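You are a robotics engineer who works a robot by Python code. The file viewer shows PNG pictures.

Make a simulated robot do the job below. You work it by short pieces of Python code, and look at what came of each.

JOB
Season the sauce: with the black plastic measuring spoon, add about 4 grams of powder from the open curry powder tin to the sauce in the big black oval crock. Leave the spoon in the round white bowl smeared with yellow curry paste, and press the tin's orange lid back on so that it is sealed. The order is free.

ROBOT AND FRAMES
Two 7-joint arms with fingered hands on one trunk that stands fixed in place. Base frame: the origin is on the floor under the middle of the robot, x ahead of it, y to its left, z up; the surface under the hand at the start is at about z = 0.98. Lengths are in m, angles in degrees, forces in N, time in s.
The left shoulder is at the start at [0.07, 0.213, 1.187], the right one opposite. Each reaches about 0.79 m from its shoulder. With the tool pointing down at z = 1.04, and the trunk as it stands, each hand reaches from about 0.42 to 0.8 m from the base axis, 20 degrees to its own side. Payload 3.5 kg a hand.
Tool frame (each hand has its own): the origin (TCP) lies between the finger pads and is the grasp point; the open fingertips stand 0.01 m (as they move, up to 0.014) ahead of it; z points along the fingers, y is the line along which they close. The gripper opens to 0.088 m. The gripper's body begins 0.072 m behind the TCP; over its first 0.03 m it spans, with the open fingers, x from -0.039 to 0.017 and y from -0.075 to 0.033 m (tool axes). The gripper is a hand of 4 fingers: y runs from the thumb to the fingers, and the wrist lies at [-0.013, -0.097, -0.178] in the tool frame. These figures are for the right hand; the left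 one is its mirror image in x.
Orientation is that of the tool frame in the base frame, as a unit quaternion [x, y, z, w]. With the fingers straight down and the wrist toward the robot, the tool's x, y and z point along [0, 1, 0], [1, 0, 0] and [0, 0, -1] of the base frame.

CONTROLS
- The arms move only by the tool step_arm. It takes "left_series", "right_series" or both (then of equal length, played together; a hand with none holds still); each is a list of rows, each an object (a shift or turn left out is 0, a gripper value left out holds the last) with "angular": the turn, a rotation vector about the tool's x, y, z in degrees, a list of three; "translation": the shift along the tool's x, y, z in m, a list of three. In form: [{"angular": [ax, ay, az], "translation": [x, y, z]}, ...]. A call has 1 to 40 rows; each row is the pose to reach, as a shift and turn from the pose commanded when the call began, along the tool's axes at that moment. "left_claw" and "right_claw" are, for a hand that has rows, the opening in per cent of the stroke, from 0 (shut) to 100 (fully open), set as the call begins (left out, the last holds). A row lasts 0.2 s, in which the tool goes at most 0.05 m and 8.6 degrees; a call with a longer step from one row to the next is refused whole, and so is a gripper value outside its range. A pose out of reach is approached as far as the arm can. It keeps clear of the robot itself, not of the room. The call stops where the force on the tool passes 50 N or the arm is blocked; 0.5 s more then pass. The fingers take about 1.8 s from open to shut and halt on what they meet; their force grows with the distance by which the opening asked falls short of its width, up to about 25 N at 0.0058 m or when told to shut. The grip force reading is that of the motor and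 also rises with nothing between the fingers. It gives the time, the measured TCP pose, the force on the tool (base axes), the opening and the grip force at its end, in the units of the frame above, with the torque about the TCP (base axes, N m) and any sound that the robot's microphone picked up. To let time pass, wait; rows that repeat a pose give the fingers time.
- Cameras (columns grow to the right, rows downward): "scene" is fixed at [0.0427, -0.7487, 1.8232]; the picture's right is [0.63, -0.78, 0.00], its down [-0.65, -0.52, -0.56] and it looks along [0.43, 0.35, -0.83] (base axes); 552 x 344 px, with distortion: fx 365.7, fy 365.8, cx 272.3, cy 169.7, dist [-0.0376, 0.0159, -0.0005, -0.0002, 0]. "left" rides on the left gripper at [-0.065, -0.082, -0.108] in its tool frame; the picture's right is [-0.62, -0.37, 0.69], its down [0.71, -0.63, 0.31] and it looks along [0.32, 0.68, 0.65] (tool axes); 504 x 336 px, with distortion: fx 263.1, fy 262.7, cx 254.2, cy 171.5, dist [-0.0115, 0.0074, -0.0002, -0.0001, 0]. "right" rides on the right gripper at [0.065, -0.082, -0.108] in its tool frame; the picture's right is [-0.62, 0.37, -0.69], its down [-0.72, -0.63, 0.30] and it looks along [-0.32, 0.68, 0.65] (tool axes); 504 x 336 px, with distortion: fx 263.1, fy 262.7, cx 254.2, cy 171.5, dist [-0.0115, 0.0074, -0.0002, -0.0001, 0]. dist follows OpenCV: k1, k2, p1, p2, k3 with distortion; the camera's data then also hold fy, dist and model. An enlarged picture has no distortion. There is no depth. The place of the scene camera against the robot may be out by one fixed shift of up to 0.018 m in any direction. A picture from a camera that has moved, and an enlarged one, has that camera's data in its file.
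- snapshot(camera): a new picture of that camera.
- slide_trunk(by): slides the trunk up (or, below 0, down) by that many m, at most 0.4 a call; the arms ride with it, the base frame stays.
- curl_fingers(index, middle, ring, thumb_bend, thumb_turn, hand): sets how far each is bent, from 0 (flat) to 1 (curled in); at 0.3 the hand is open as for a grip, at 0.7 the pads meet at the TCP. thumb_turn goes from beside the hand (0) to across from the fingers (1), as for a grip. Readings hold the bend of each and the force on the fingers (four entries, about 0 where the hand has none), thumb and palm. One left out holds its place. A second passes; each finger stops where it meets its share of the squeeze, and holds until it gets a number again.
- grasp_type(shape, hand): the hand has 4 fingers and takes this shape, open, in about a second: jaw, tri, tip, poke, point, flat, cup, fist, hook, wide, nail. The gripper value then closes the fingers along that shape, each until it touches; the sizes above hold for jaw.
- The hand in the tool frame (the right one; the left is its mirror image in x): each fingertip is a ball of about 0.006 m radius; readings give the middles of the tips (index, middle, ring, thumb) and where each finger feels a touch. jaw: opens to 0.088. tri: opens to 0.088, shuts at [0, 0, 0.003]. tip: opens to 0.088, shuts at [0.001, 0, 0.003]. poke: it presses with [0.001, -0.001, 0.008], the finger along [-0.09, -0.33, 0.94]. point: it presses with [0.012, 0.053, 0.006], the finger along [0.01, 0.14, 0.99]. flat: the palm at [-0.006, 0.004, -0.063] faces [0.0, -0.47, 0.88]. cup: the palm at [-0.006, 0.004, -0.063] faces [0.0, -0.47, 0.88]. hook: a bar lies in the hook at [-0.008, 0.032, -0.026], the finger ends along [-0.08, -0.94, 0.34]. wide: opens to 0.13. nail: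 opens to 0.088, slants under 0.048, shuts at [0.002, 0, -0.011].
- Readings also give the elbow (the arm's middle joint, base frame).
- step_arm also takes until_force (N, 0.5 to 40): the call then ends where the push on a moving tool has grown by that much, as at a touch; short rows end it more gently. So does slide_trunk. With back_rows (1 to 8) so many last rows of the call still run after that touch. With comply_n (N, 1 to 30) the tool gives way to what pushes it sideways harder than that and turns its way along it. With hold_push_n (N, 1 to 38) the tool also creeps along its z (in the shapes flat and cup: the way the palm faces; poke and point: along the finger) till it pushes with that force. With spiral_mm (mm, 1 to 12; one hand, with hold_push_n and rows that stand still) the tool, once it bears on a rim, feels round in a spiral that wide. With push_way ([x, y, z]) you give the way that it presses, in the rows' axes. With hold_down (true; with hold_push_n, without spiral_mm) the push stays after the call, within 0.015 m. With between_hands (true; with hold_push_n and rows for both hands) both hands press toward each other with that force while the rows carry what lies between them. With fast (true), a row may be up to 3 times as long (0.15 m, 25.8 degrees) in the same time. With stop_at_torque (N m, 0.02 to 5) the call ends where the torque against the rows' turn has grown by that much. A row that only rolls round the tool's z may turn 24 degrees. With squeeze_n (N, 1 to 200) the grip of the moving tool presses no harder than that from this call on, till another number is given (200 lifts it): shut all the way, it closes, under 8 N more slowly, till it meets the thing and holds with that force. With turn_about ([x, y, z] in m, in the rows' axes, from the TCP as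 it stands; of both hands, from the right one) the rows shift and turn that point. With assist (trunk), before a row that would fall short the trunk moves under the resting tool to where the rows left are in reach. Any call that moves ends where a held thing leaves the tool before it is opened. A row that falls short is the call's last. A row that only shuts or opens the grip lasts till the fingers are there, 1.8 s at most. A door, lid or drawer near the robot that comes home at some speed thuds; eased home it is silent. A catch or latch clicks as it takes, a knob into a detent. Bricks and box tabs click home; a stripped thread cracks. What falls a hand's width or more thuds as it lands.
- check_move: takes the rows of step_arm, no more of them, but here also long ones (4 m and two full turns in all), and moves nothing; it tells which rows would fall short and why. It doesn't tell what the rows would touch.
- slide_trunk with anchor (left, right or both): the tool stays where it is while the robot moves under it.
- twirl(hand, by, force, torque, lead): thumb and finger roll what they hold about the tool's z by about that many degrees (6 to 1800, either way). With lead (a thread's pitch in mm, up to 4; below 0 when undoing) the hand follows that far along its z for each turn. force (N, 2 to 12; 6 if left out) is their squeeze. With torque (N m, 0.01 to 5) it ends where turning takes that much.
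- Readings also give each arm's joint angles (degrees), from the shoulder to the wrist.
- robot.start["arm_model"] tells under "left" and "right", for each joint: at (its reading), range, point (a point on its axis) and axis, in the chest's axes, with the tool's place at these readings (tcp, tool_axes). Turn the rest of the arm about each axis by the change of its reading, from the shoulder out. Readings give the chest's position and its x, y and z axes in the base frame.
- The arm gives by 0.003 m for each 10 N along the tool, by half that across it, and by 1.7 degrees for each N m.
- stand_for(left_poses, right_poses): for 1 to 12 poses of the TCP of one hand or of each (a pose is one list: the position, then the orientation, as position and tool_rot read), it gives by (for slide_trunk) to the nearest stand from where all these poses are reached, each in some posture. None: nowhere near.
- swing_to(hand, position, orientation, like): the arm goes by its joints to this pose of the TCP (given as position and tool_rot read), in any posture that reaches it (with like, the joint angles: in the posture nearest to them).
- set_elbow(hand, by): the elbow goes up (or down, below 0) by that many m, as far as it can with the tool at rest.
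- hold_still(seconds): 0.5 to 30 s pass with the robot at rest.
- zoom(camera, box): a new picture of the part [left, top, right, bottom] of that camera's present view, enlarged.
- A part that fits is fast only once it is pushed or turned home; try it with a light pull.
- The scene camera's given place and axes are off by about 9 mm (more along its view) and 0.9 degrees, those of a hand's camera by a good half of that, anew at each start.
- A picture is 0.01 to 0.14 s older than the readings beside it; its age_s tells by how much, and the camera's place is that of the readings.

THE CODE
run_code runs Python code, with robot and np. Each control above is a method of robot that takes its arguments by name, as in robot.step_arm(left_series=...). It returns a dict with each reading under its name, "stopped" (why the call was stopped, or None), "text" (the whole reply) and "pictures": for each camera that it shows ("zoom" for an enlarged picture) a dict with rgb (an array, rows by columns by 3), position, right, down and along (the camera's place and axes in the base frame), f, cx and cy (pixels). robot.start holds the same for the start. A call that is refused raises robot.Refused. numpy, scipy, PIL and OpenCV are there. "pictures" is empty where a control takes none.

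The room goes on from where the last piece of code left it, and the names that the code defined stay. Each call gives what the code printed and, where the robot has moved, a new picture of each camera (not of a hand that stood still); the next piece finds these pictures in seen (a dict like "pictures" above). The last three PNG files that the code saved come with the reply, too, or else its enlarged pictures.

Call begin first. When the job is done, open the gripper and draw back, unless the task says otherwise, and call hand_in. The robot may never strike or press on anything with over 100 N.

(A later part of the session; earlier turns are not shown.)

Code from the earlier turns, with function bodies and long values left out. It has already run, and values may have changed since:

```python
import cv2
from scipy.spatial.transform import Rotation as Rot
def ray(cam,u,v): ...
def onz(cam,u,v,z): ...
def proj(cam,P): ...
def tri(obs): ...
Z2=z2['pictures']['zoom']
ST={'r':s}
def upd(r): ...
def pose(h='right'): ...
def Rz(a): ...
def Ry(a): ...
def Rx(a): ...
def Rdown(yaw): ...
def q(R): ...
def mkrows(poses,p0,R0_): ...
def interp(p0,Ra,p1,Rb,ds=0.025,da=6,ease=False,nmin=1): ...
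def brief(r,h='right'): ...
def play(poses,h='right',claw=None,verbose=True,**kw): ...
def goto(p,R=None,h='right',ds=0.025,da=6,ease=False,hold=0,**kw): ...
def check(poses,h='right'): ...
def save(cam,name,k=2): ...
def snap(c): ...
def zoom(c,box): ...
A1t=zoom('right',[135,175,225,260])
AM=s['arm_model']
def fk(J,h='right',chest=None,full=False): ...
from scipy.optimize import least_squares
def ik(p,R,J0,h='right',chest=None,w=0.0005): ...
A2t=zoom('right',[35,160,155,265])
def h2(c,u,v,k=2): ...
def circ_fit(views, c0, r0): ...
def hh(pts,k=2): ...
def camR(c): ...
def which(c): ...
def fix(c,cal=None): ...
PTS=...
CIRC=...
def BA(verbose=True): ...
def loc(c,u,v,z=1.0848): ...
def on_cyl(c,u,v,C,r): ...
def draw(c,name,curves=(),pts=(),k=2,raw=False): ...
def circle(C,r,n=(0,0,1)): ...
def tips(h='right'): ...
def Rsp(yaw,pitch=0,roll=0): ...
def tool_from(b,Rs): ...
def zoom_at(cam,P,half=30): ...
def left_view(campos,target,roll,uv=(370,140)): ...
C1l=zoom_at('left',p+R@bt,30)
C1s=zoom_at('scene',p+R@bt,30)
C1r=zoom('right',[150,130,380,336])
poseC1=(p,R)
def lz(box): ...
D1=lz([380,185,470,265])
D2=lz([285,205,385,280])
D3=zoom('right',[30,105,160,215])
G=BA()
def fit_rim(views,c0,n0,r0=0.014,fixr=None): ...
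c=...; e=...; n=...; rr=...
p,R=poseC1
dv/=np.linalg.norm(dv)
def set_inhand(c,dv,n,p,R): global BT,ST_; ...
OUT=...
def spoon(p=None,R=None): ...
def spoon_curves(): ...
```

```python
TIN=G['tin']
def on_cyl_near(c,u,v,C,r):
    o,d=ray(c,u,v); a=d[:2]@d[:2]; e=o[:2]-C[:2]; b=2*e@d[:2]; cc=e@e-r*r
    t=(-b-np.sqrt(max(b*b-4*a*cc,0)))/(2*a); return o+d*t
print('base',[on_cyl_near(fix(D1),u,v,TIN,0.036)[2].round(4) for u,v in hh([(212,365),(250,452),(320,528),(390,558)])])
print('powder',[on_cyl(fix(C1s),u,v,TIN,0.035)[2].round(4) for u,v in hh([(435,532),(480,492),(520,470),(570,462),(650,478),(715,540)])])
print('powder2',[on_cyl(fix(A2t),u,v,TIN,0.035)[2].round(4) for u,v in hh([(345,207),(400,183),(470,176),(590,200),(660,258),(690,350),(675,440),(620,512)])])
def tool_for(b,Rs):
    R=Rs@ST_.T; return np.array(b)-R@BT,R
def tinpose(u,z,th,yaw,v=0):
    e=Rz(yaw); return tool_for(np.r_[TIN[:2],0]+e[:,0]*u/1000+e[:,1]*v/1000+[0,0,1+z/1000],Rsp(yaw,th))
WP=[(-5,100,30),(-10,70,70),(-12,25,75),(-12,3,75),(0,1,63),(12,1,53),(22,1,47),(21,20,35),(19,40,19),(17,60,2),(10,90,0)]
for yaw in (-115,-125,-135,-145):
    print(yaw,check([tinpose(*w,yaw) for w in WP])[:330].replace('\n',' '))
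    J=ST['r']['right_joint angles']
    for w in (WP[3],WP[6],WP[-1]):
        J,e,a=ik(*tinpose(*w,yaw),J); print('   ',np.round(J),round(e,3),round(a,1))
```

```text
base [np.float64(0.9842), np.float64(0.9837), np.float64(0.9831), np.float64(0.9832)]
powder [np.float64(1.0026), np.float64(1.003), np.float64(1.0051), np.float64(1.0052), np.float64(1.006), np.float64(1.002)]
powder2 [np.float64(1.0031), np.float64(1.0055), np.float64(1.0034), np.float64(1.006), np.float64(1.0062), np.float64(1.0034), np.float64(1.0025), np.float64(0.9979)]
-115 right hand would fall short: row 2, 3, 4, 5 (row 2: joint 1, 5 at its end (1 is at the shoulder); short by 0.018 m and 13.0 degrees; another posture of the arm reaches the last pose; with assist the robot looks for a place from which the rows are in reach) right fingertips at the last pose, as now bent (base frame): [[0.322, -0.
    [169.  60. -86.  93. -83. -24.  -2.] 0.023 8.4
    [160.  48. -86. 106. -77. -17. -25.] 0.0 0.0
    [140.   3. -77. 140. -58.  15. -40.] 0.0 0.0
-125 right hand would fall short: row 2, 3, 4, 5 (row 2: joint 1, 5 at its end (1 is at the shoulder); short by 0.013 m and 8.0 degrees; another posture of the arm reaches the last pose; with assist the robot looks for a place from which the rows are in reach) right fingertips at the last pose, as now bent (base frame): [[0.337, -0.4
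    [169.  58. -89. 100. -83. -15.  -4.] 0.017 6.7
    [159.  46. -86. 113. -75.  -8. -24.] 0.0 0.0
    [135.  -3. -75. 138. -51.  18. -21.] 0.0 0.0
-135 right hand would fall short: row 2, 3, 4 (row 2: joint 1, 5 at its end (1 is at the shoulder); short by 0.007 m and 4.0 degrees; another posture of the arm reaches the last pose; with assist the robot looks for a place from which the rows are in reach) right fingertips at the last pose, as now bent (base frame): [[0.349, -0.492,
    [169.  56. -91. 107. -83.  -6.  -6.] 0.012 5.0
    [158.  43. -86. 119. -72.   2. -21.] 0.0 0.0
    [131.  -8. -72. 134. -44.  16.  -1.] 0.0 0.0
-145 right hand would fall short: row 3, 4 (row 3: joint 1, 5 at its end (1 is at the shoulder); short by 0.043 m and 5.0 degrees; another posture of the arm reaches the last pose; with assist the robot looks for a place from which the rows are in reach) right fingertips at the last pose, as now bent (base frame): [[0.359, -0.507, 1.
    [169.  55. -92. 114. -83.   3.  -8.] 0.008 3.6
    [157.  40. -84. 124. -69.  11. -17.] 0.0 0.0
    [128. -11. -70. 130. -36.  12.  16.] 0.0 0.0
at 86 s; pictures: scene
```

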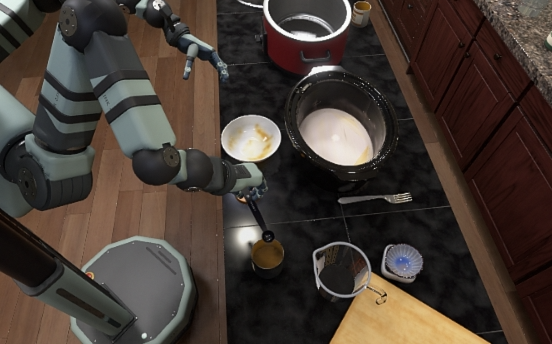

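```python
import time
def fastfk(J,h='right',chest=None):
    m=AM[h];Rc=np.eye(3);tc=np.zeros(3);pts=[];axs=[]
    for i in range(7):
        a=AXS[h][i];p=PTSJ[h][i]
        pts.append(Rc@p+tc);axs.append(Rc@a)
        t=np.radians(J[i]-m['at'][i]);K=KS[h][i]
        Ri=np.eye(3)+np.sin(t)*K+(1-np.cos(t))*K@K
        tc=Rc@(p-Ri@p)+tc;Rc=Rc@Ri
    c=np.array([0.002,-0.0015,chest if chest is not None else ST['r']['chest position'][2]])
    return Rc@np.array(m['tcp'])+tc+c,Rc@np.array(m['tool_axes']).T,np.array(pts)+c,np.array(axs)
AXS={h:[np.array(a)/np.linalg.norm(a) for a in AM[h]['axis']] for h in AM}
PTSJ={h:[np.array(a) for a in AM[h]['point']] for h in AM}
KS={h:[np.array([[0,-a[2],a[1]],[a[2],0,-a[0]],[-a[1],a[0],0]]) for a in AXS[h]] for h in AM}
def ik2(p,R,J0,h='right',chest=None,center=True,it=80):
    rng=np.array(AM[h]['range'],float);J=np.array(J0,float);mid=rng.mean(1);half=(rng[:,1]-rng[:,0])/2
    for k in range(it):
        P,Q,pts,axs=fastfk(J,h,chest)
        e=np.r_[(p-P)*3,cv2.Rodrigues(R@Q.T)[0].ravel()]
        Jm=np.vstack([np.cross(axs,P-pts).T*3,axs.T])
        Pi=Jm.T@np.linalg.inv(Jm@Jm.T+1e-4*np.eye(6))
        dq=Pi@e
        if center and k<it-10:
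            m=np.minimum(J-rng[:,0],rng[:,1]-J); g=-np.sign(J-mid)*np.exp(-m/15)
            dq+=(np.eye(7)-Pi@Jm)@g*0.15
        n=np.abs(dq).max()
        if n>0.2: dq*=0.2/n
        J=np.clip(J+np.degrees(dq),rng[:,0],rng[:,1])
    P,Q,pts,axs=fastfk(J,h,chest)
    return J,np.linalg.norm(P-p),np.degrees(Rot.from_matrix(Q.T@R).magnitude()),np.minimum(J-rng[:,0],rng[:,1]-J).min(),pts[3]
t0=time.time()
for ch in (1.256,1.186,1.12):
  for yaw in (-115,-135,-155,-175):
    J=np.array(ST['r']['right_joint angles']);o=[]
    for w in (WP[0],WP[3],WP[6],WP[-1]):
        J,e,a,m,el=ik2(*tinpose(*w,yaw),J,chest=ch); o.append(f"{np.round(J).astype(int)} m{m:.0f} e{e*1000:.0f}")
    print(ch,yaw,' | '.join(o[1:]))
print(time.time()-t0)
```

```text
1.256 -115 [170  67 -96  84 -84 -27   3] m0 e77 | [160  48 -86 106 -76 -17 -26] m8 e0 | [144   4 -73 140 -51  15 -40] m4 e0
1.256 -135 [170  60 -96 104 -84  -8  -7] m0 e34 | [157  43 -85 119 -72   2 -21] m12 e0 | [142  -4 -61 134 -29  15  -3] m10 e0
1.256 -155 [170  57 -94 121 -84  12 -14] m0 e13 | [152  36 -81 129 -67  22 -10] m15 e0 | [141  -3 -50 125  -8   3  24] m19 e0
1.256 -175 [170  56 -89 133 -84  36 -21] m0 e11 | [141  24 -73 134 -54  40  19] m10 e0 | [134  -2 -52 113  -3 -12  44] m21 e0
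1.186 -115 [ 170   56 -100   88  -84  -30   11] m0 e100 | [166  39 -90 107 -78 -23 -17] m4 e0 | [148  -6 -84 137 -56   0 -34] m7 e0
1.186 -135 [170  48 -99 108 -84 -11   1] m0 e47 | [161  31 -91 120 -74  -5 -12] m9 e0 | [144 -13 -74 132 -40   1  -2] m10 e0
1.186 -155 [170  42 -97 125 -84   9  -4] m0 e11 | [155  23 -88 130 -68  13   0] m14 e0 | [141 -13 -65 122 -23  -8  23] m10 e0
1.186 -175 [167  38 -91 138 -82  32  -5] m2 e0 | [144  11 -84 135 -56  28  27] m9 e0 | [132 -11 -68 110 -21 -21  45] m12 e0
1.12 -115 [ 170   48 -100   87  -84  -34   21] m0 e115 | [170  31 -92 104 -82 -28  -6] m0 e0 | [150 -13 -91 131 -61 -13 -26] m10 e0
1.12 -135 [ 170   38 -100  108  -84  -14   11] m0 e57 | [164  22 -94 117 -76 -12  -1] m6 e0 | [142 -18 -87 125 -52 -11   1] m5 e0
1.12 -155 [170  30 -99 125 -84   5   8] m0 e8 | [157  13 -94 127 -69   3  11] m13 e0 | [135 -18 -85 116 -43 -17  27] m5 e0
1.12 -175 [165  21 -95 138 -77  26  14] m5 e0 | [146   2 -92 132 -58  15  34] m12 e0 | [129 -14 -85 104 -39 -29  48] m9 e0
2.1121864318847656
at 86 s; pictures: none, as the robot has not moved
```

```python
TR=0.0357; TZ=1.0515; FL=0.9845
def d_tin(P):
    P=np.atleast_2d(P); rr=np.linalg.norm(P[:,:2]-TIN[:2],axis=1)
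    dz=np.maximum(P[:,2]-TZ,0); dw=np.hypot(np.abs(rr-TR),dz)-0.0005
    return dw
HS=np.array([(x,y*w,z) for x,w in zip(np.linspace(-0.149,-0.014,136),np.interp(np.linspace(-0.149,-0.014,136),[-0.149,-0.097,-0.04,-0.014],[0.009,0.0082,0.007,0.005])) for y in (-1,0,1) for z in (0,-0.003)])
BS=np.array([(0.0135*np.cos(a)*np.cos(b),0.0135*np.sin(a)*np.cos(b),-0.0145*np.sin(b)) for a in np.linspace(0,2*np.pi,24) for b in np.linspace(0,np.pi/2,8)])
def clear(p,R):
    b,Rs=spoon(p,R)
    H=b+HS@Rs.T;B=b+BS@Rs.T
    ft=np.array(ST['r']['right_fingertips'])
    F=np.array([p+R@(t+np.array([0,np.sign(t[1])*k*0.5,-k])) for t in ft for k in (0,0.01,0.02,0.03)])
    return np.array([d_tin(H).min(),d_tin(B).min(),B[:,2].min()-FL,d_tin(F).min()-0.007])*1000
def wp_path(WP,yaw,ds=3,da=3,v=0):
    out=[]
    for a,b in zip(WP[:-1],WP[1:]):
        a=np.array(a,float);b=np.array(b,float)
        n=int(np.ceil(max(np.linalg.norm(b[:2]-a[:2])/ds,abs(b[2]-a[2])/da)))
        for i in range(1,n+1): out.append(a+(b-a)*i/n)
    return out,[tinpose(*w,yaw,v) for w in out]
YAW=-150
WP=[(0,110,10),(-4,75,60),(-6,30,66),(-5,2,67),(3,1.5,62),(12,1.5,56),(21,2,51),(20,20,39),(18,40,23),(16,60,6),(10,85,0)]
ws,ps=wp_path(WP,YAW)
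C=np.array([clear(*x) for x in ps])
for w in WP: print(w,clear(*tinpose(*w,YAW)).round(1))
print(C.min(0),len(ps))
print(check([tinpose(*w,YAW) for w in WP])[:400])
```

```text
(0, 110, 10) [ 60.2  53.7 111.1  83.4]
(-4, 75, 60) [39.7 24.6 76.8 91.9]
(-6, 30, 66) [14.1 14.9 31.8 50.2]
(-5, 2, 67) [ 4.6 15.9  3.8 22.7]
(3, 1.5, 62) [ 6.4 21.3  3.3 19.4]
(12, 1.5, 56) [ 7.3 15.4  3.2 15.3]
(21, 2, 51) [ 8.6  5.7  3.6 12.2]
(20, 20, 39) [ 6.5  4.7 21.4 19.1]
(18, 40, 23) [ 6.6  4.8 41.2 27.2]
(16, 60, 6) [10.3  7.5 61.1 31.8]
(10, 85, 0) [30.  27.6 86.  47.3]
[ 4.6052  4.6264  3.1943 12.2396] 83
every row is in reach
right fingertips at the last pose, as now bent (base frame): [[0.363, -0.515, 1.08], [0.35, -0.522, 1.082], [0.337, -0.526, 1.089], [0.343, -0.497, 1.082]]
at 86 s; pictures: scene
```

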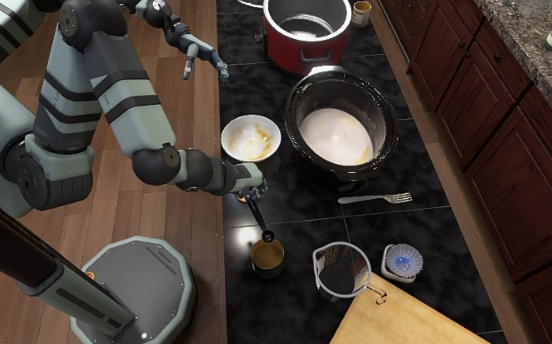

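```python
CR=np.array([0.635,-0.487])
def body_pts(p,R):
    # spheres: hand body, wrist, camera
    return [(p+R@np.array(t),rad) for t,rad in [((-0.01,0,-0.01),0.03),((-0.01,-0.02,-0.08),0.05),((-0.013,-0.065,-0.135),0.045),((-0.013,-0.097,-0.178),0.05),((0.065,-0.082,-0.108),0.03)]]
res=[]
for y0 in (-110,-130,-150,-170,-190):
  for axh in (-60,-30,0,30,60,90):  # tipping direction relative to the spoon's heading (0 = over the tip, + = to its left)
    for dy in (0,-40):
      J=np.array([140,10,-70,100,-50,0,0.]);mm=99;zz=9;ok=True
      for t in (0,0.33,0.66,1):
        A=Rz(y0+axh)[:,1]
        Rs=Rz(dy*t)@Rot.from_rotvec(A*np.radians(130*t)).as_matrix()@Rsp(y0)
        p,R=tool_for([CR[0],CR[1],1.16],Rs)
        J,e,a,m,el=ik2(p,R,J,it=50);mm=min(mm,m)
        zz=min(zz,min(c[2]-rad for c,rad in body_pts(p,R)[1:]))
        if e>0.003 or a>1.5: ok=False;break
      if ok: res.append((y0,axh,dy,round(mm),round(zz,3),np.round(J),el.round(2),(p+R@np.array([-0.013,-0.097,-0.178])).round(2)))
for x in res: print(x)
```

```text
(-110, -30, 0, 5, np.float64(1.034), array([ 46.,  66., 101.,  71., -79.,   6., -18.]), array([ 0.18, -0.47,  1.16]), array([ 0.42, -0.48,  1.08]))
(-110, 0, -40, 15, np.float64(1.084), array([100.,  73.,  35.,  80., -69.,  26.,  14.]), array([ 0.17, -0.49,  1.25]), array([ 0.4 , -0.5 ,  1.13]))
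(-130, -30, 0, 0, np.float64(1.034), array([115.,  23., -20.,  93., -23., 115.,  70.]), array([ 0.32, -0.34,  1.35]), array([ 0.43, -0.41,  1.08]))
(-130, 0, 0, 15, np.float64(1.084), array([ 80.,  67.,  53.,  47., -69.,  -0.,  45.]), array([ 0.2 , -0.47,  1.22]), array([ 0.42, -0.58,  1.13]))
(-130, 0, -40, 20, np.float64(1.084), array([124.,  25., -27.,  98., -42.,  95.,  73.]), array([ 0.3 , -0.35,  1.38]), array([ 0.41, -0.42,  1.13]))
at 86 s; pictures: none, as the robot has not moved
```

```python
rngR=np.array(AM['right']['range'],float)
def tip_path(J,bpos,tilts,chest=None):
    out=[]
    for tl,bp in zip(tilts,bpos):
        Jp=J.copy()
        def f(x):
            P,Q,pts,axs=fastfk(x,'right',chest);b=P+Q@BT;n=(Q@ST_)[:,2]
            m=np.minimum(x-rngR[:,0],rngR[:,1]-x)
            low=min(c[2]-rad for c,rad in body_pts(P,Q)[1:])
            return np.r_[(b-bp)*1000,(np.degrees(np.arccos(np.clip(n[2],-1,1)))-tl)*1.0,(x-Jp)*0.03,np.maximum(20-m,0)*0.15,max(1.16-low,0)*60,max(1.25-pts[3][2],0)*20]
        J=least_squares(f,np.clip(J,rngR[:,0]+.1,rngR[:,1]-.1),bounds=(rngR[:,0],rngR[:,1])).x
        P,Q,pts,axs=fastfk(J,'right',chest); out.append((J,P,Q,pts))
    return out
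TP={}
for y0 in (-100,-130,-160,-190):
  for ax0 in (0,60):
    J=ik2(*tool_for([CR[0]-0.02,CR[1],1.17],Rot.from_rotvec(Rz(y0+ax0)[:,1]*np.radians(15)).as_matrix()@Rsp(y0)),np.array([140,10,-70,100,-50,0,0.]))[0]
    tl=np.arange(15,136,15);o=tip_path(J,[np.r_[CR+[-0.02,0],1.15]]*len(tl),tl);TP[(y0,ax0)]=o
    print(y0,ax0)
    for k in (0,4,6,8):
        J,P,Q,pts=o[k];Rs=Q@ST_
        print('  ',tl[k],np.round(J),'d',Rs[:,0].round(2),'n',Rs[:,2].round(2),'wrist',pts[5].round(2),'low',round(min(c[2]-rad for c,rad in body_pts(P,Q)[1:]),3))
```

```text
-100 0
   15 [135.  11. -33.  69. -37. -24.   8.] d [-0.17 -0.95 -0.26] n [-0.02 -0.26  0.97] wrist [ 0.53 -0.41  1.35] low 1.205
   75 [145.  45. -21.  72. -45.  -7.  27.] d [-0.11 -0.24 -0.96] n [-0.58 -0.77  0.26] wrist [ 0.44 -0.53  1.3 ] low 1.224
   105 [143.  62. -12.  76. -49.   5.  37.] d [ 0.1   0.27 -0.96] n [-0.72 -0.64 -0.26] wrist [ 0.41 -0.56  1.23] low 1.176
   135 [125.  71.   4.  81. -55.  26.  59.] d [ 0.38  0.76 -0.53] n [-0.71 -0.13 -0.69] wrist [ 0.39 -0.53  1.14] low 1.088
-100 60
   15 [126.  11. -29.  52. -34. -44.  11.] d [-0.21 -0.97 -0.12] n [ 0.2  -0.16  0.97] wrist [ 0.58 -0.39  1.36] low 1.195
   75 [137.  50.  -6.  57. -39. -26.  35.] d [-0.23 -0.16 -0.96] n [-0.5  -0.83  0.26] wrist [ 0.47 -0.56  1.32] low 1.227
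   105 [134.  65.   4.  64. -42. -13.  46.] d [-0.03  0.38 -0.93] n [-0.68 -0.69 -0.26] wrist [ 0.43 -0.59  1.24] low 1.186
   135 [116.  74.  16.  74. -53.  15.  62.] d [ 0.3   0.79 -0.53] n [-0.69 -0.2  -0.69] wrist [ 0.39 -0.55  1.14] low 1.088
-130 0
   15 [125.   5. -36.  55. -23. -31.  39.] d [-0.62 -0.74 -0.26] n [-0.15 -0.21  0.97] wrist [ 0.58 -0.37  1.35] low 1.205
   75 [139.  38. -20.  61. -31. -17.  60.] d [-0.42  0.1  -0.9 ] n [-0.71 -0.65  0.26] wrist [ 0.48 -0.54  1.33] low 1.226
   105 [139.  57. -11.  66. -37.  -7.  69.] d [-0.12  0.6  -0.79] n [-0.82 -0.51 -0.26] wrist [ 0.43 -0.58  1.25] low 1.177
   135 [121.  70.   6.  75. -57.  21.  65.] d [ 0.32  0.79 -0.53] n [-0.7  -0.18 -0.69] wrist [ 0.39 -0.55  1.14] low 1.088
-130 60
   15 [111.  14. -14.  22.  -1. -64.  15.] d [-0.62 -0.77 -0.12] n [ 0.1  -0.24  0.97] wrist [ 0.63 -0.38  1.36] low 1.195
   75 [115.  46.  28.  26.  -0. -56.  38.] d [-0.58  0.18 -0.79] n [-0.59 -0.77  0.26] wrist [ 0.52 -0.58  1.34] low 1.219
   105 [103.  63.  54.  37.  -8. -46.  53.] d [-0.34  0.68 -0.65] n [-0.75 -0.61 -0.26] wrist [ 0.46 -0.63  1.25] low 1.165
   135 [ 80.  74.  63.  57. -48. -11.  65.] d [ 0.14  0.84 -0.53] n [-0.64 -0.34 -0.69] wrist [ 0.41 -0.6   1.14] low 1.088
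-160 0
   15 [108.  10. -31.  21.  -1. -57.  51.] d [-0.88 -0.39 -0.26] n [-0.24 -0.09  0.97] wrist [ 0.63 -0.37  1.35] low 1.205
   75 [119.  43.   9.  30.  -4. -51.  75.] d [-0.54  0.6  -0.59] n [-0.83 -0.49  0.26] wrist [ 0.52 -0.58  1.34] low 1.201
   105 [114.  63.  29.  43. -23. -37.  75.] d [-0.3   0.76 -0.57] n [-0.82 -0.51 -0.26] wrist [ 0.46 -0.62  1.25] low 1.158
   135 [ 97.  74.  39.  63. -52.   0.  66.] d [ 0.19  0.82 -0.53] n [-0.66 -0.29 -0.69] wrist [ 0.4  -0.58  1.14] low 1.088
-160 60
   15 [110.  13. -24.  21.  -3. -59.  42.] d [-0.83 -0.5  -0.25] n [-0.17 -0.2   0.97] wrist [ 0.63 -0.38  1.36] low 1.205
   75 [118.  44.  13.  29.  -5. -52.  64.] d [-0.59  0.46 -0.67] n [-0.76 -0.59  0.26] wrist [ 0.52 -0.58  1.34] low 1.208
   105 [112.  63.  34.  42. -20. -39.  70.] d [-0.31  0.75 -0.58] n [-0.81 -0.53 -0.26] wrist [ 0.46 -0.63  1.25] low 1.159
   135 [ 96.  75.  42.  64. -50.  -0.  64.] d [ 0.2   0.82 -0.53] n [-0.66 -0.29 -0.69] wrist [ 0.4  -0.58  1.14] low 1.088
-190 0
   15 [105.   6. -46.  21.  -8. -56.  65.] d [-0.91 -0.36 -0.21] n [-0.25  0.07  0.97] wrist [ 0.64 -0.34  1.33] low 1.196
   75 [124.  42.  -3.  36. -10. -47.  94.] d [-0.43  0.76 -0.49] n [-0.9  -0.35  0.26] wrist [ 0.51 -0.58  1.34] low 1.192
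   105 [119.  60.  12.  45. -33. -29.  86.] d [-0.27  0.78 -0.56] n [-0.84 -0.47 -0.26] wrist [ 0.45 -0.62  1.25] low 1.157
   135 [104.  72.  27.  63. -55.   5.  69.] d [ 0.2   0.82 -0.53] n [-0.66 -0.28 -0.69] wrist [ 0.4  -0.58  1.14] low 1.088
-190 60
   15 [107.   9. -38.  20.  -6. -57.  59.] d [-0.9  -0.37 -0.25] n [-0.26 -0.03  0.97] wrist [ 0.64 -0.36  1.34] low 1.203
   75 [121.  43.   3.  32.  -9. -50.  84.] d [-0.51  0.66 -0.56] n [-0.86 -0.45  0.26] wrist [ 0.51 -0.58  1.34] low 1.198
   105 [116.  62.  21.  43. -29. -34.  81.] d [-0.29  0.77 -0.57] n [-0.83 -0.5  -0.26] wrist [ 0.45 -0.62  1.25] low 1.158
   135 [100.  73.  33.  62. -54.   2.  68.] d [ 0.19  0.82 -0.53] n [-0.66 -0.29 -0.69] wrist [ 0.4  -0.58  1.14] low 1.088
at 86 s; pictures: none, as the robot has not moved
```

```python
r=goto(*tinpose(0,120,10,YAW),ds=0.012,da=4,ease=True,hold=1)
b,Rs=spoon()
E0=zoom_at('left',b,28); draw(E0,'c.png',[])
ws,ps=wp_path([(0,120,10),(-4,75,60),(-5,55,64)],YAW,ds=6,da=3.5)
r=play(ps+[ps[-1]]); print(r['right_finger forces'])
def look(half=36,curves=True):
    b,Rs=spoon()
    l=zoom_at('left',b,half); sc=zoom_at('scene',b,30)
    cv=(spoon_curves()+[circle(TIN,TIN[3])]) if curves else []
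    draw(l,'a.png',cv);draw(sc,'b.png',cv)
    e=Rz(YAW); print('bowl u,v,z',(e.T@(b-np.r_[TIN[:2],1.0])*1000).round(1),'pitch',np.degrees(np.arcsin(-Rs[2,0])).round(1))
    return l,sc
E1l,E1s=look()
```

```text
t 89.2 stop None pos [0.3577, -0.5024, 1.1374] q [0.95, 0.311, 0.005, 0.015] F [0.6, -0.4, 0.4] w 0.014 gf 15.1 J [129.5, -11.4, -81.7, 127.6, -50.0, 6.2, 20.4] chestz 1.2553
t 93.3 stop None pos [0.3139, -0.5265, 1.1487] q [0.849, 0.268, 0.447, -0.081] F [0.0, -0.4, 0.2] w 0.0141 gf 15.0 J [163.9, 38.4, -92.7, 125.3, -80.9, 7.6, -7.1] chestz 1.2551
[6.5, 4.9, 0.6, 0.0, 11.7, 0.1]
bowl u,v,z [-6.3 -0.8 53.4] pitch 64.0
at 93 s; pictures: scene, right, c.png, a.png, b.png
```

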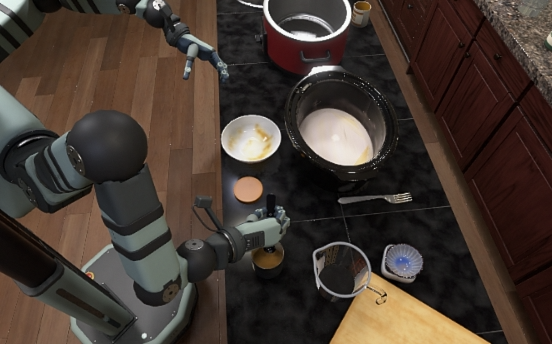

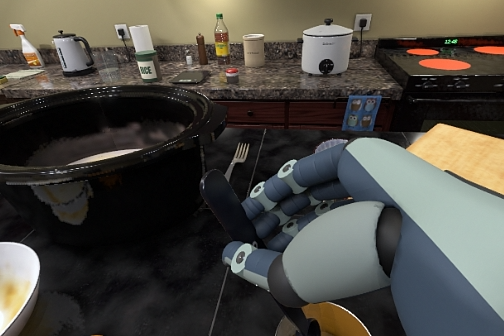

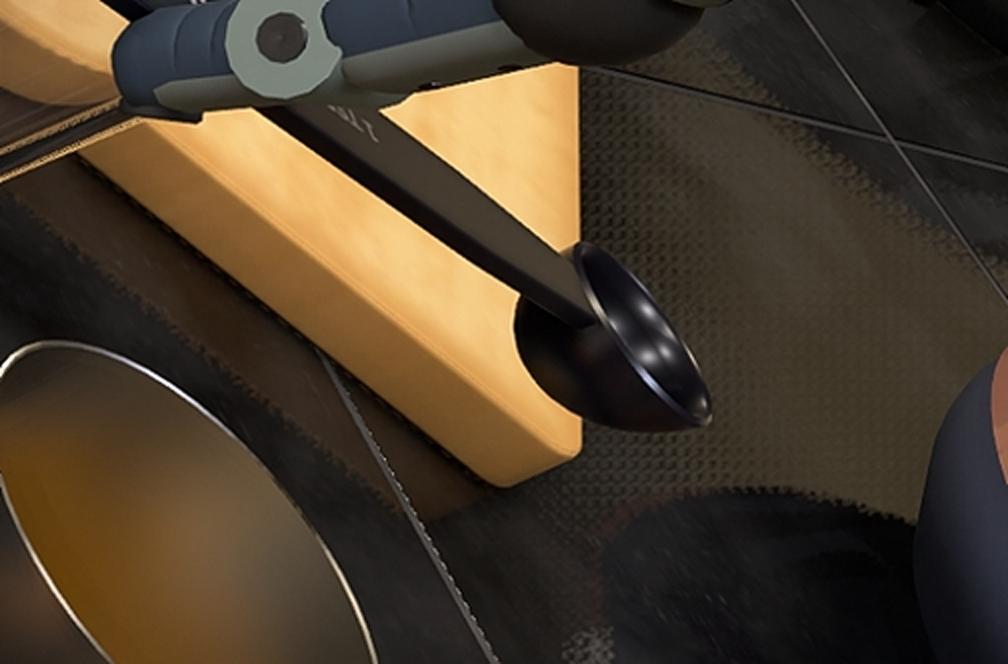

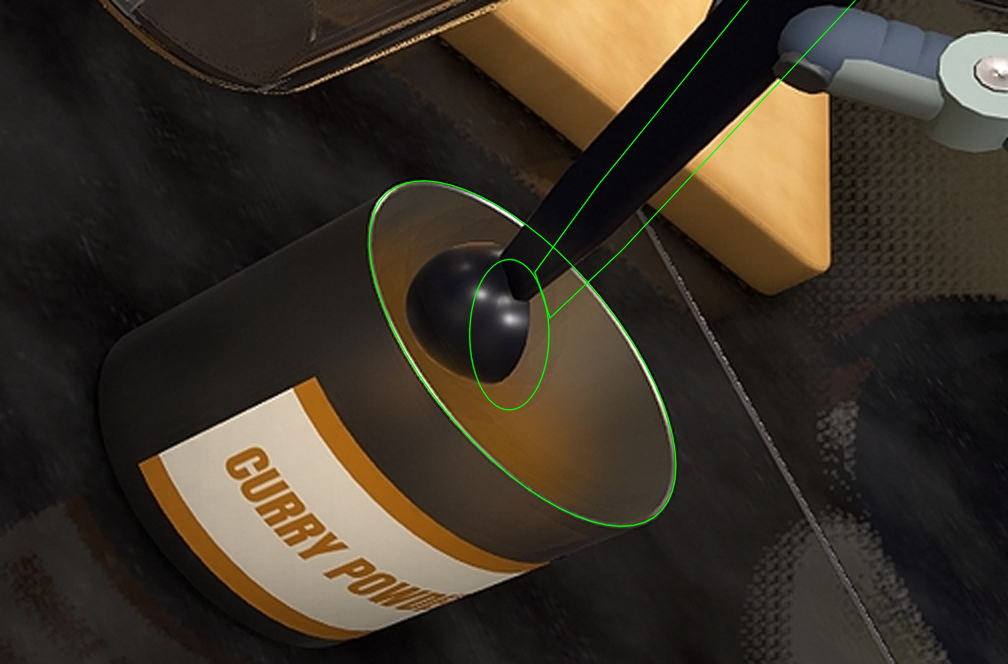

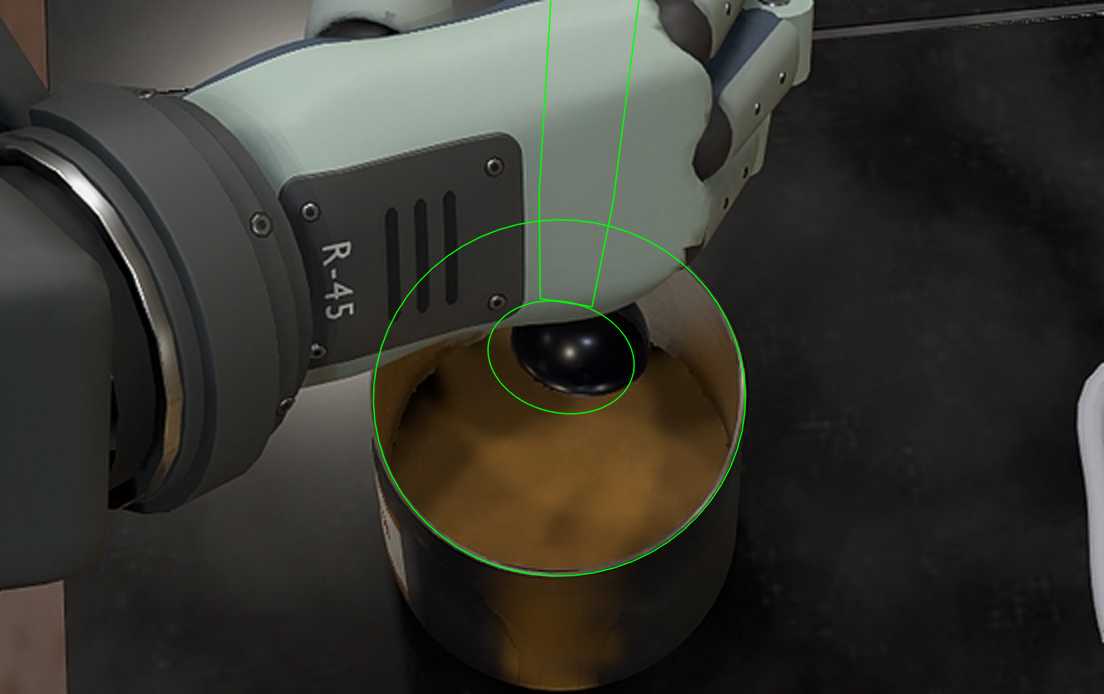

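```python
E1r=zoom('right',[150,130,380,336]); draw(E1r,'c.png',spoon_curves()+[circle(TIN,TIN[3])])
print(ST['r']['right_fingertips'],ST['r']['right_touch'])
E1l2=zoom_at('left',pose()[0]-[0,0,0.02],32); draw(E1l2,'a.png',spoon_curves()+[circle(t,0.006,t-fix(E1l2)['position']) for t in tips()])
```

```text
[[0.0048, 0.0126, 0.0035], [-0.009, 0.0124, 0.003], [-0.0245, 0.008, -0.0009], [-0.0009, -0.0121, 0.0019]] [[0.0047, 0.0102, 0.0036], [-0.0096, 0.0083, 0.0035], [-0.022, 0.0068, 0.0058], [-0.0013, -0.0081, 0.0017]]
at 93 s; pictures: c.png, a.png
```

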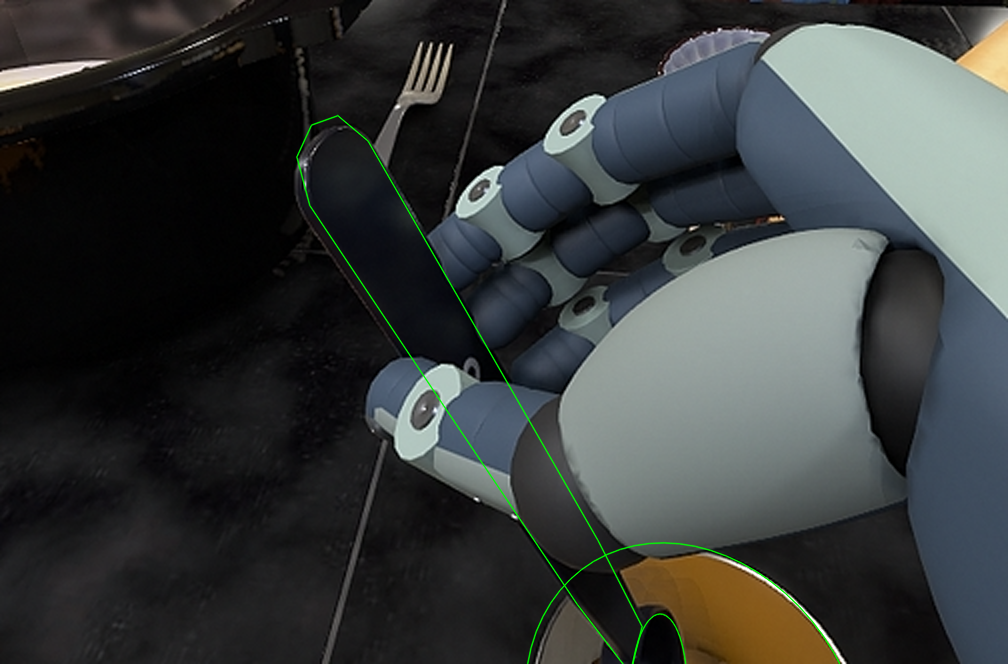

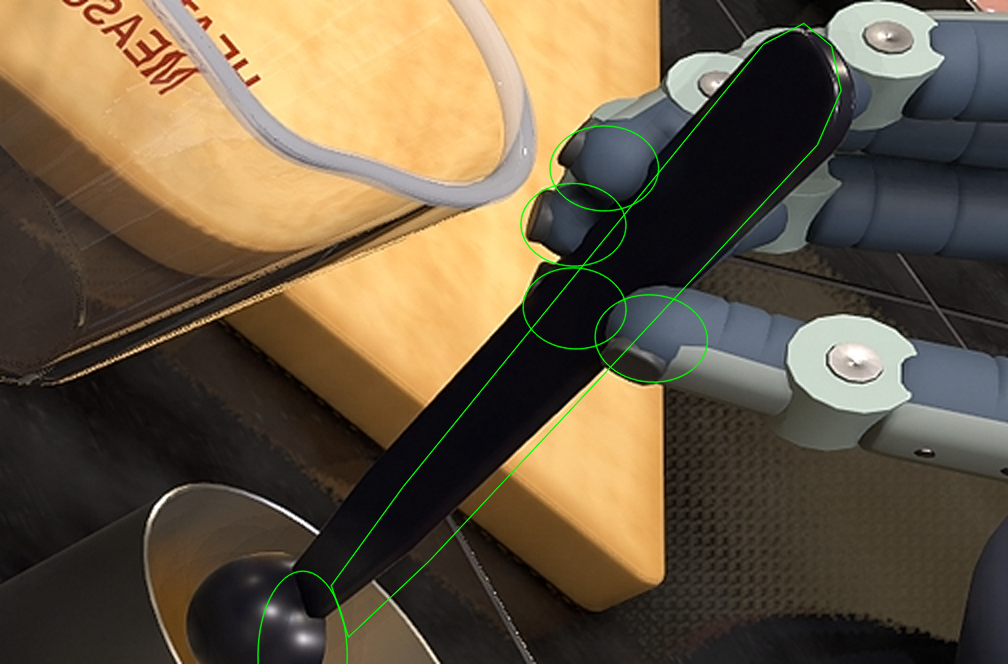

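```python
RING_T=np.array([-0.011,-0.0003,0.0018])
def update_bowl(obs):
    global BT,ST_
    P,e=tri([(fix(c),u,v) for c,u,v in obs]); p,R=pose()
    bt=R.T@(P-p); d=bt-RING_T; print('bowl in tool',bt,'resid',np.round(e,4),'len',np.linalg.norm(d)); d/=np.linalg.norm(d)
    n=ST_[:,2]-d*(ST_[:,2]@d);n/=np.linalg.norm(n)
    BT=bt;ST_=np.array([d,np.cross(n,d),n]).T
update_bowl([h2(E1s,579.5,342),h2(E1l,493,313)])
def spoon_curves():
    b,Rs=spoon(); return [b+OUT@Rs.T,circle(b,0.0133,Rs[:,2])]
BS=np.array([(0.0135*np.cos(a)*np.cos(b),0.0135*np.sin(a)*np.cos(b),-0.016*np.sin(b)) for a in np.linspace(0,2*np.pi,24) for b in np.linspace(0,np.pi/2,8)])
print(ST_)
WP=[(-5,55,64),(-5,30,67),(-5,2,68),(3,1.5,62),(12,1.5,56),(20,2,51),(19,20,39),(17,40,23),(15,60,6),(10,85,0)]
for w in WP: print(w,clear(*tinpose(*w,YAW)).round(1))
r=goto(*tinpose(-5,28,67,YAW),ds=0.004,da=2,hold=1); print(r['right_finger forces'])
E2l,E2s=look()
```

```text
bowl in tool [-0.1021 -0.0075  0.0202] resid [0.0001 0.0001] len 0.09320579586783001
[[-0.9773 -0.0739 -0.1986]
 [-0.0778  0.9969  0.0117]
 [ 0.1971  0.0269 -0.98  ]]
(-5, 55, 64) [25.2 14.9 56.5 71.4]
(-5, 30, 67) [15.5 14.6 31.6 47.9]
(-5, 2, 68) [ 5.6 14.6  3.6 20.6]
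(3, 1.5, 62) [ 6.4 21.3  3.  17.1]
(12, 1.5, 56) [ 7.3 15.4  2.7 13.5]
(20, 2, 51) [ 7.8  6.7  3.  11. ]
(19, 20, 39) [ 5.9  5.7 20.5 17.1]
(17, 40, 23) [ 6.2  5.8 39.9 25.1]
(15, 60, 6) [10.2  8.3 59.6 30. ]
(10, 85, 0) [30.  26.7 84.5 45.6]
t 95.4 stop None pos [0.3083, -0.5312, 1.1256] q [0.847, 0.255, 0.457, -0.091] F [0.0, -0.2, 0.7] w 0.0136 gf 14.7 J [164.6, 44.4, -92.5, 123.4, -81.2, 8.5, -9.0] chestz 1.2551
[6.6, 4.6, 0.6, 0.0, 11.4, 0.1]
bowl u,v,z [-4.9  0.7 29.8] pitch 66.9
at 95 s; pictures: scene, right, a.png, b.png
```

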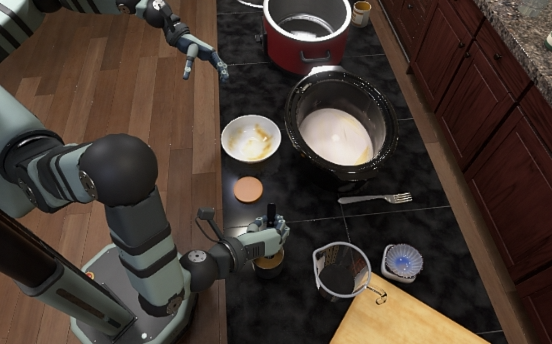

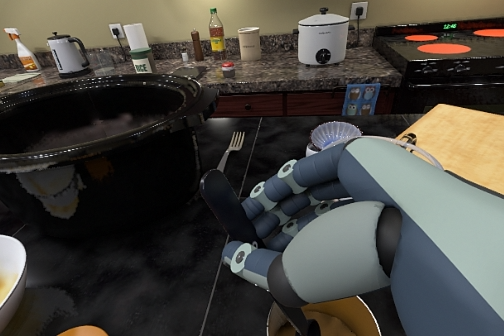

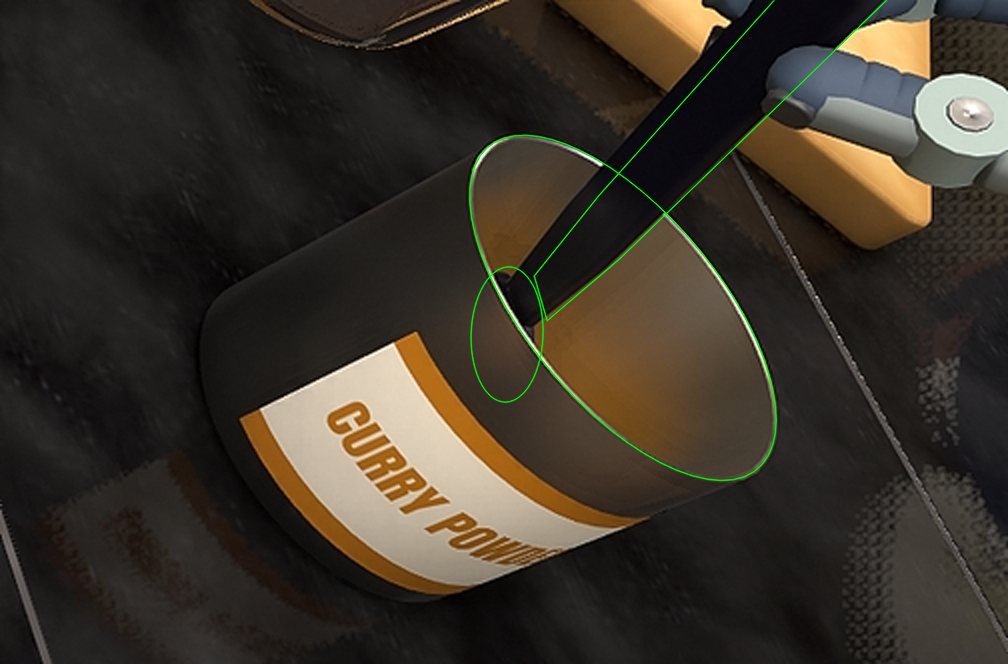

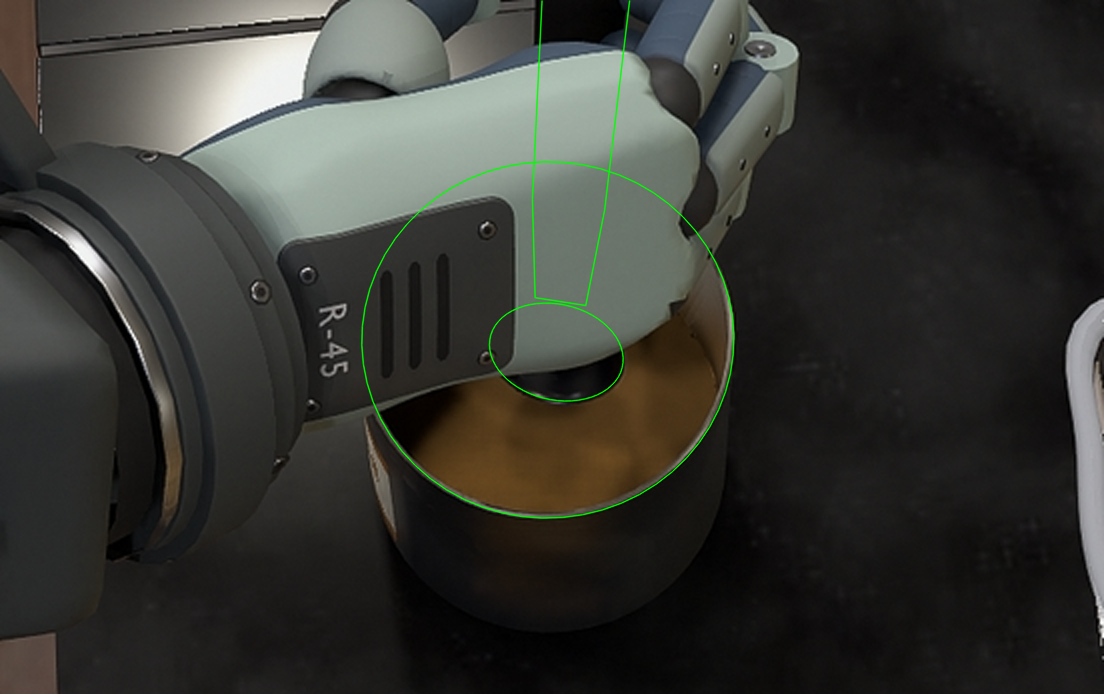

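```python
r=goto(*tinpose(-5,2.5,68,YAW),ds=0.002,da=2,hold=1,until_force=2.5); print(r['right_finger forces'],r['right_moment'])
E3l,E3s=look()
E3r=zoom('right',[230,230,400,336]); save(E3r,'c.png',2)
```

```text
t 98.5 stop None pos [0.3056, -0.5317, 1.0987] q [0.844, 0.252, 0.464, -0.094] F [-0.2, 0.8, 0.7] w 0.013 gf 14.9 J [164.9, 50.3, -91.6, 121.5, -81.3, 9.5, -12.2] chestz 1.2551
[7.1, 4.4, 1.8, 0.0, 12.1, 0.0] [0.03, 0.05, -0.01]
bowl u,v,z [-4.  -0.7  2.2] pitch 67.9
at 100 s; pictures: scene, right, a.png, b.png, c.png
```

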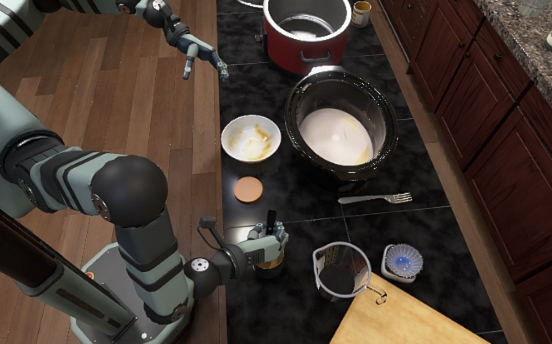

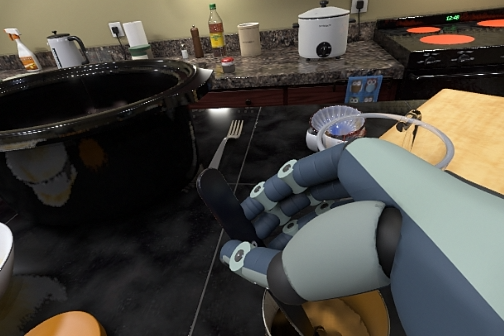

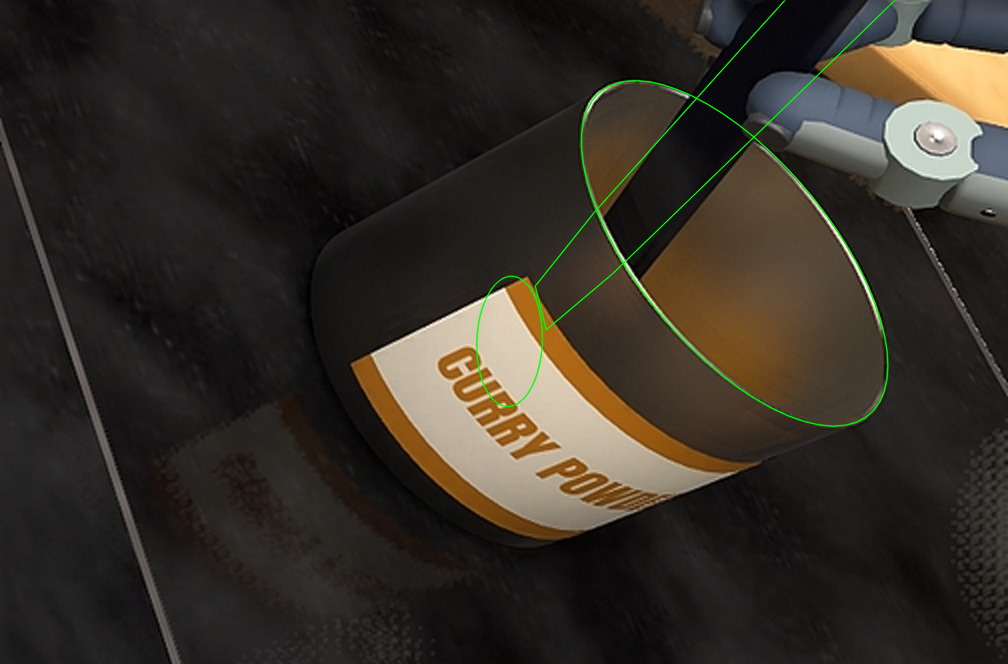

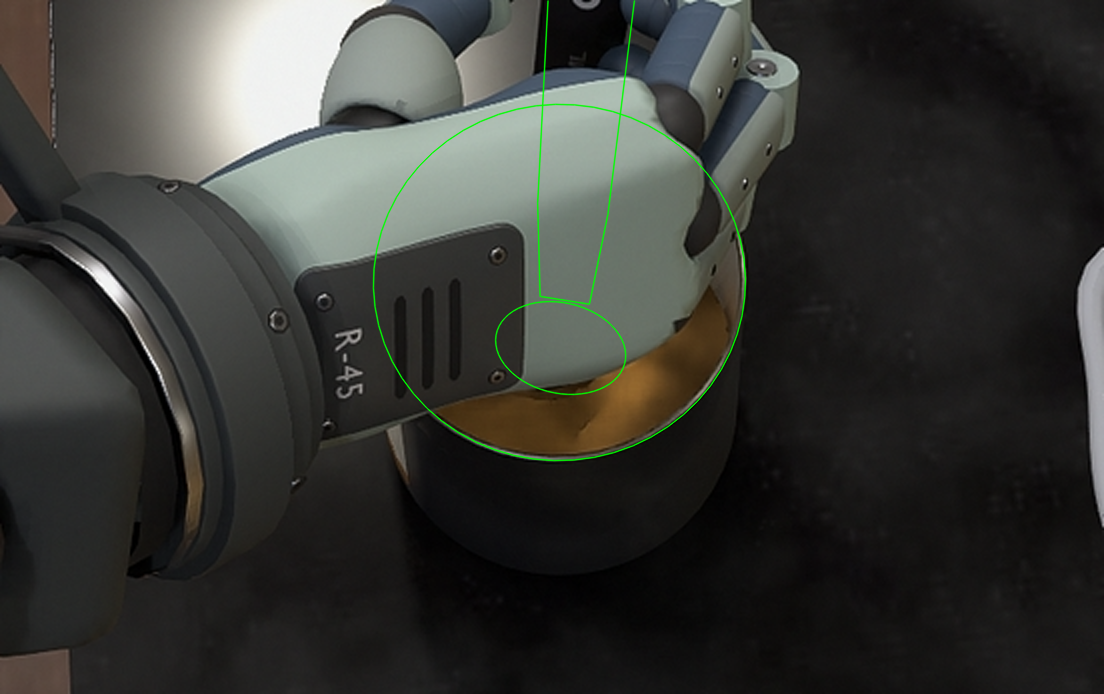

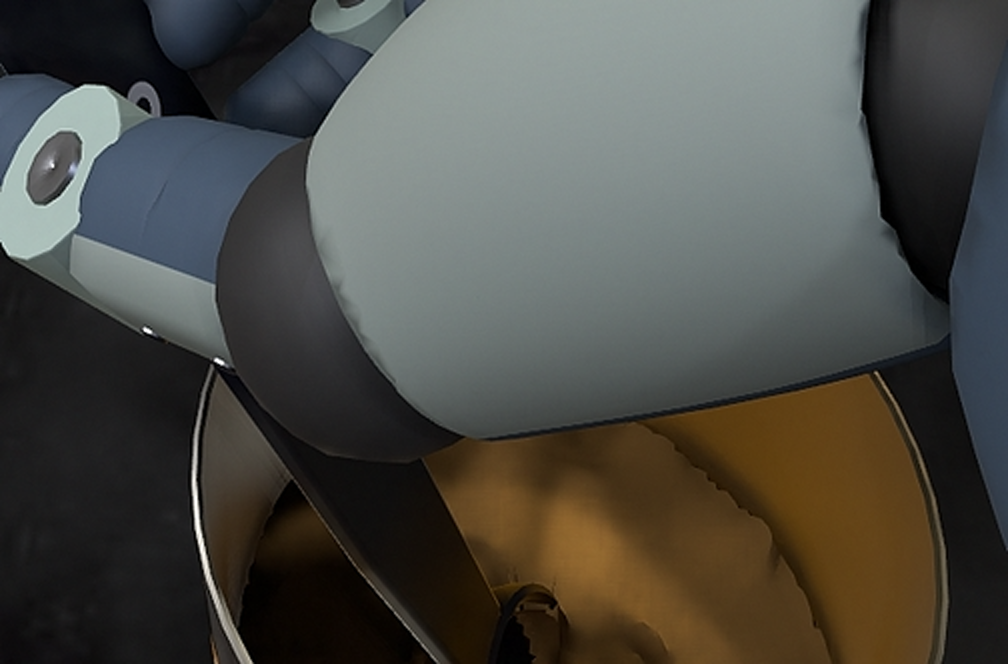

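```python
E3r2=zoom('right',[150,130,380,336]); draw(E3r2,'c.png',spoon_curves())
print(ST['r']['right_fingertips'],ST['r']['right_touch'])
E3l2=zoom_at('left',pose()[0]-[0,0,0.0],28); draw(E3l2,'a.png',spoon_curves())
E3s2=zoom_at('scene',pose()[0],28); draw(E3s2,'b.png',spoon_curves())
```

```text
[[0.0048, 0.0126, 0.0035], [-0.009, 0.0124, 0.003], [-0.0231, 0.0084, -0.0015], [0.0005, -0.0125, 0.0022]] [[0.0048, 0.0094, 0.0034], [-0.0085, 0.008, 0.0032], [-0.0226, 0.0056, 0.0048], [-0.0005, -0.0084, 0.002]]
at 103 s; pictures: c.png, a.png, b.png
```

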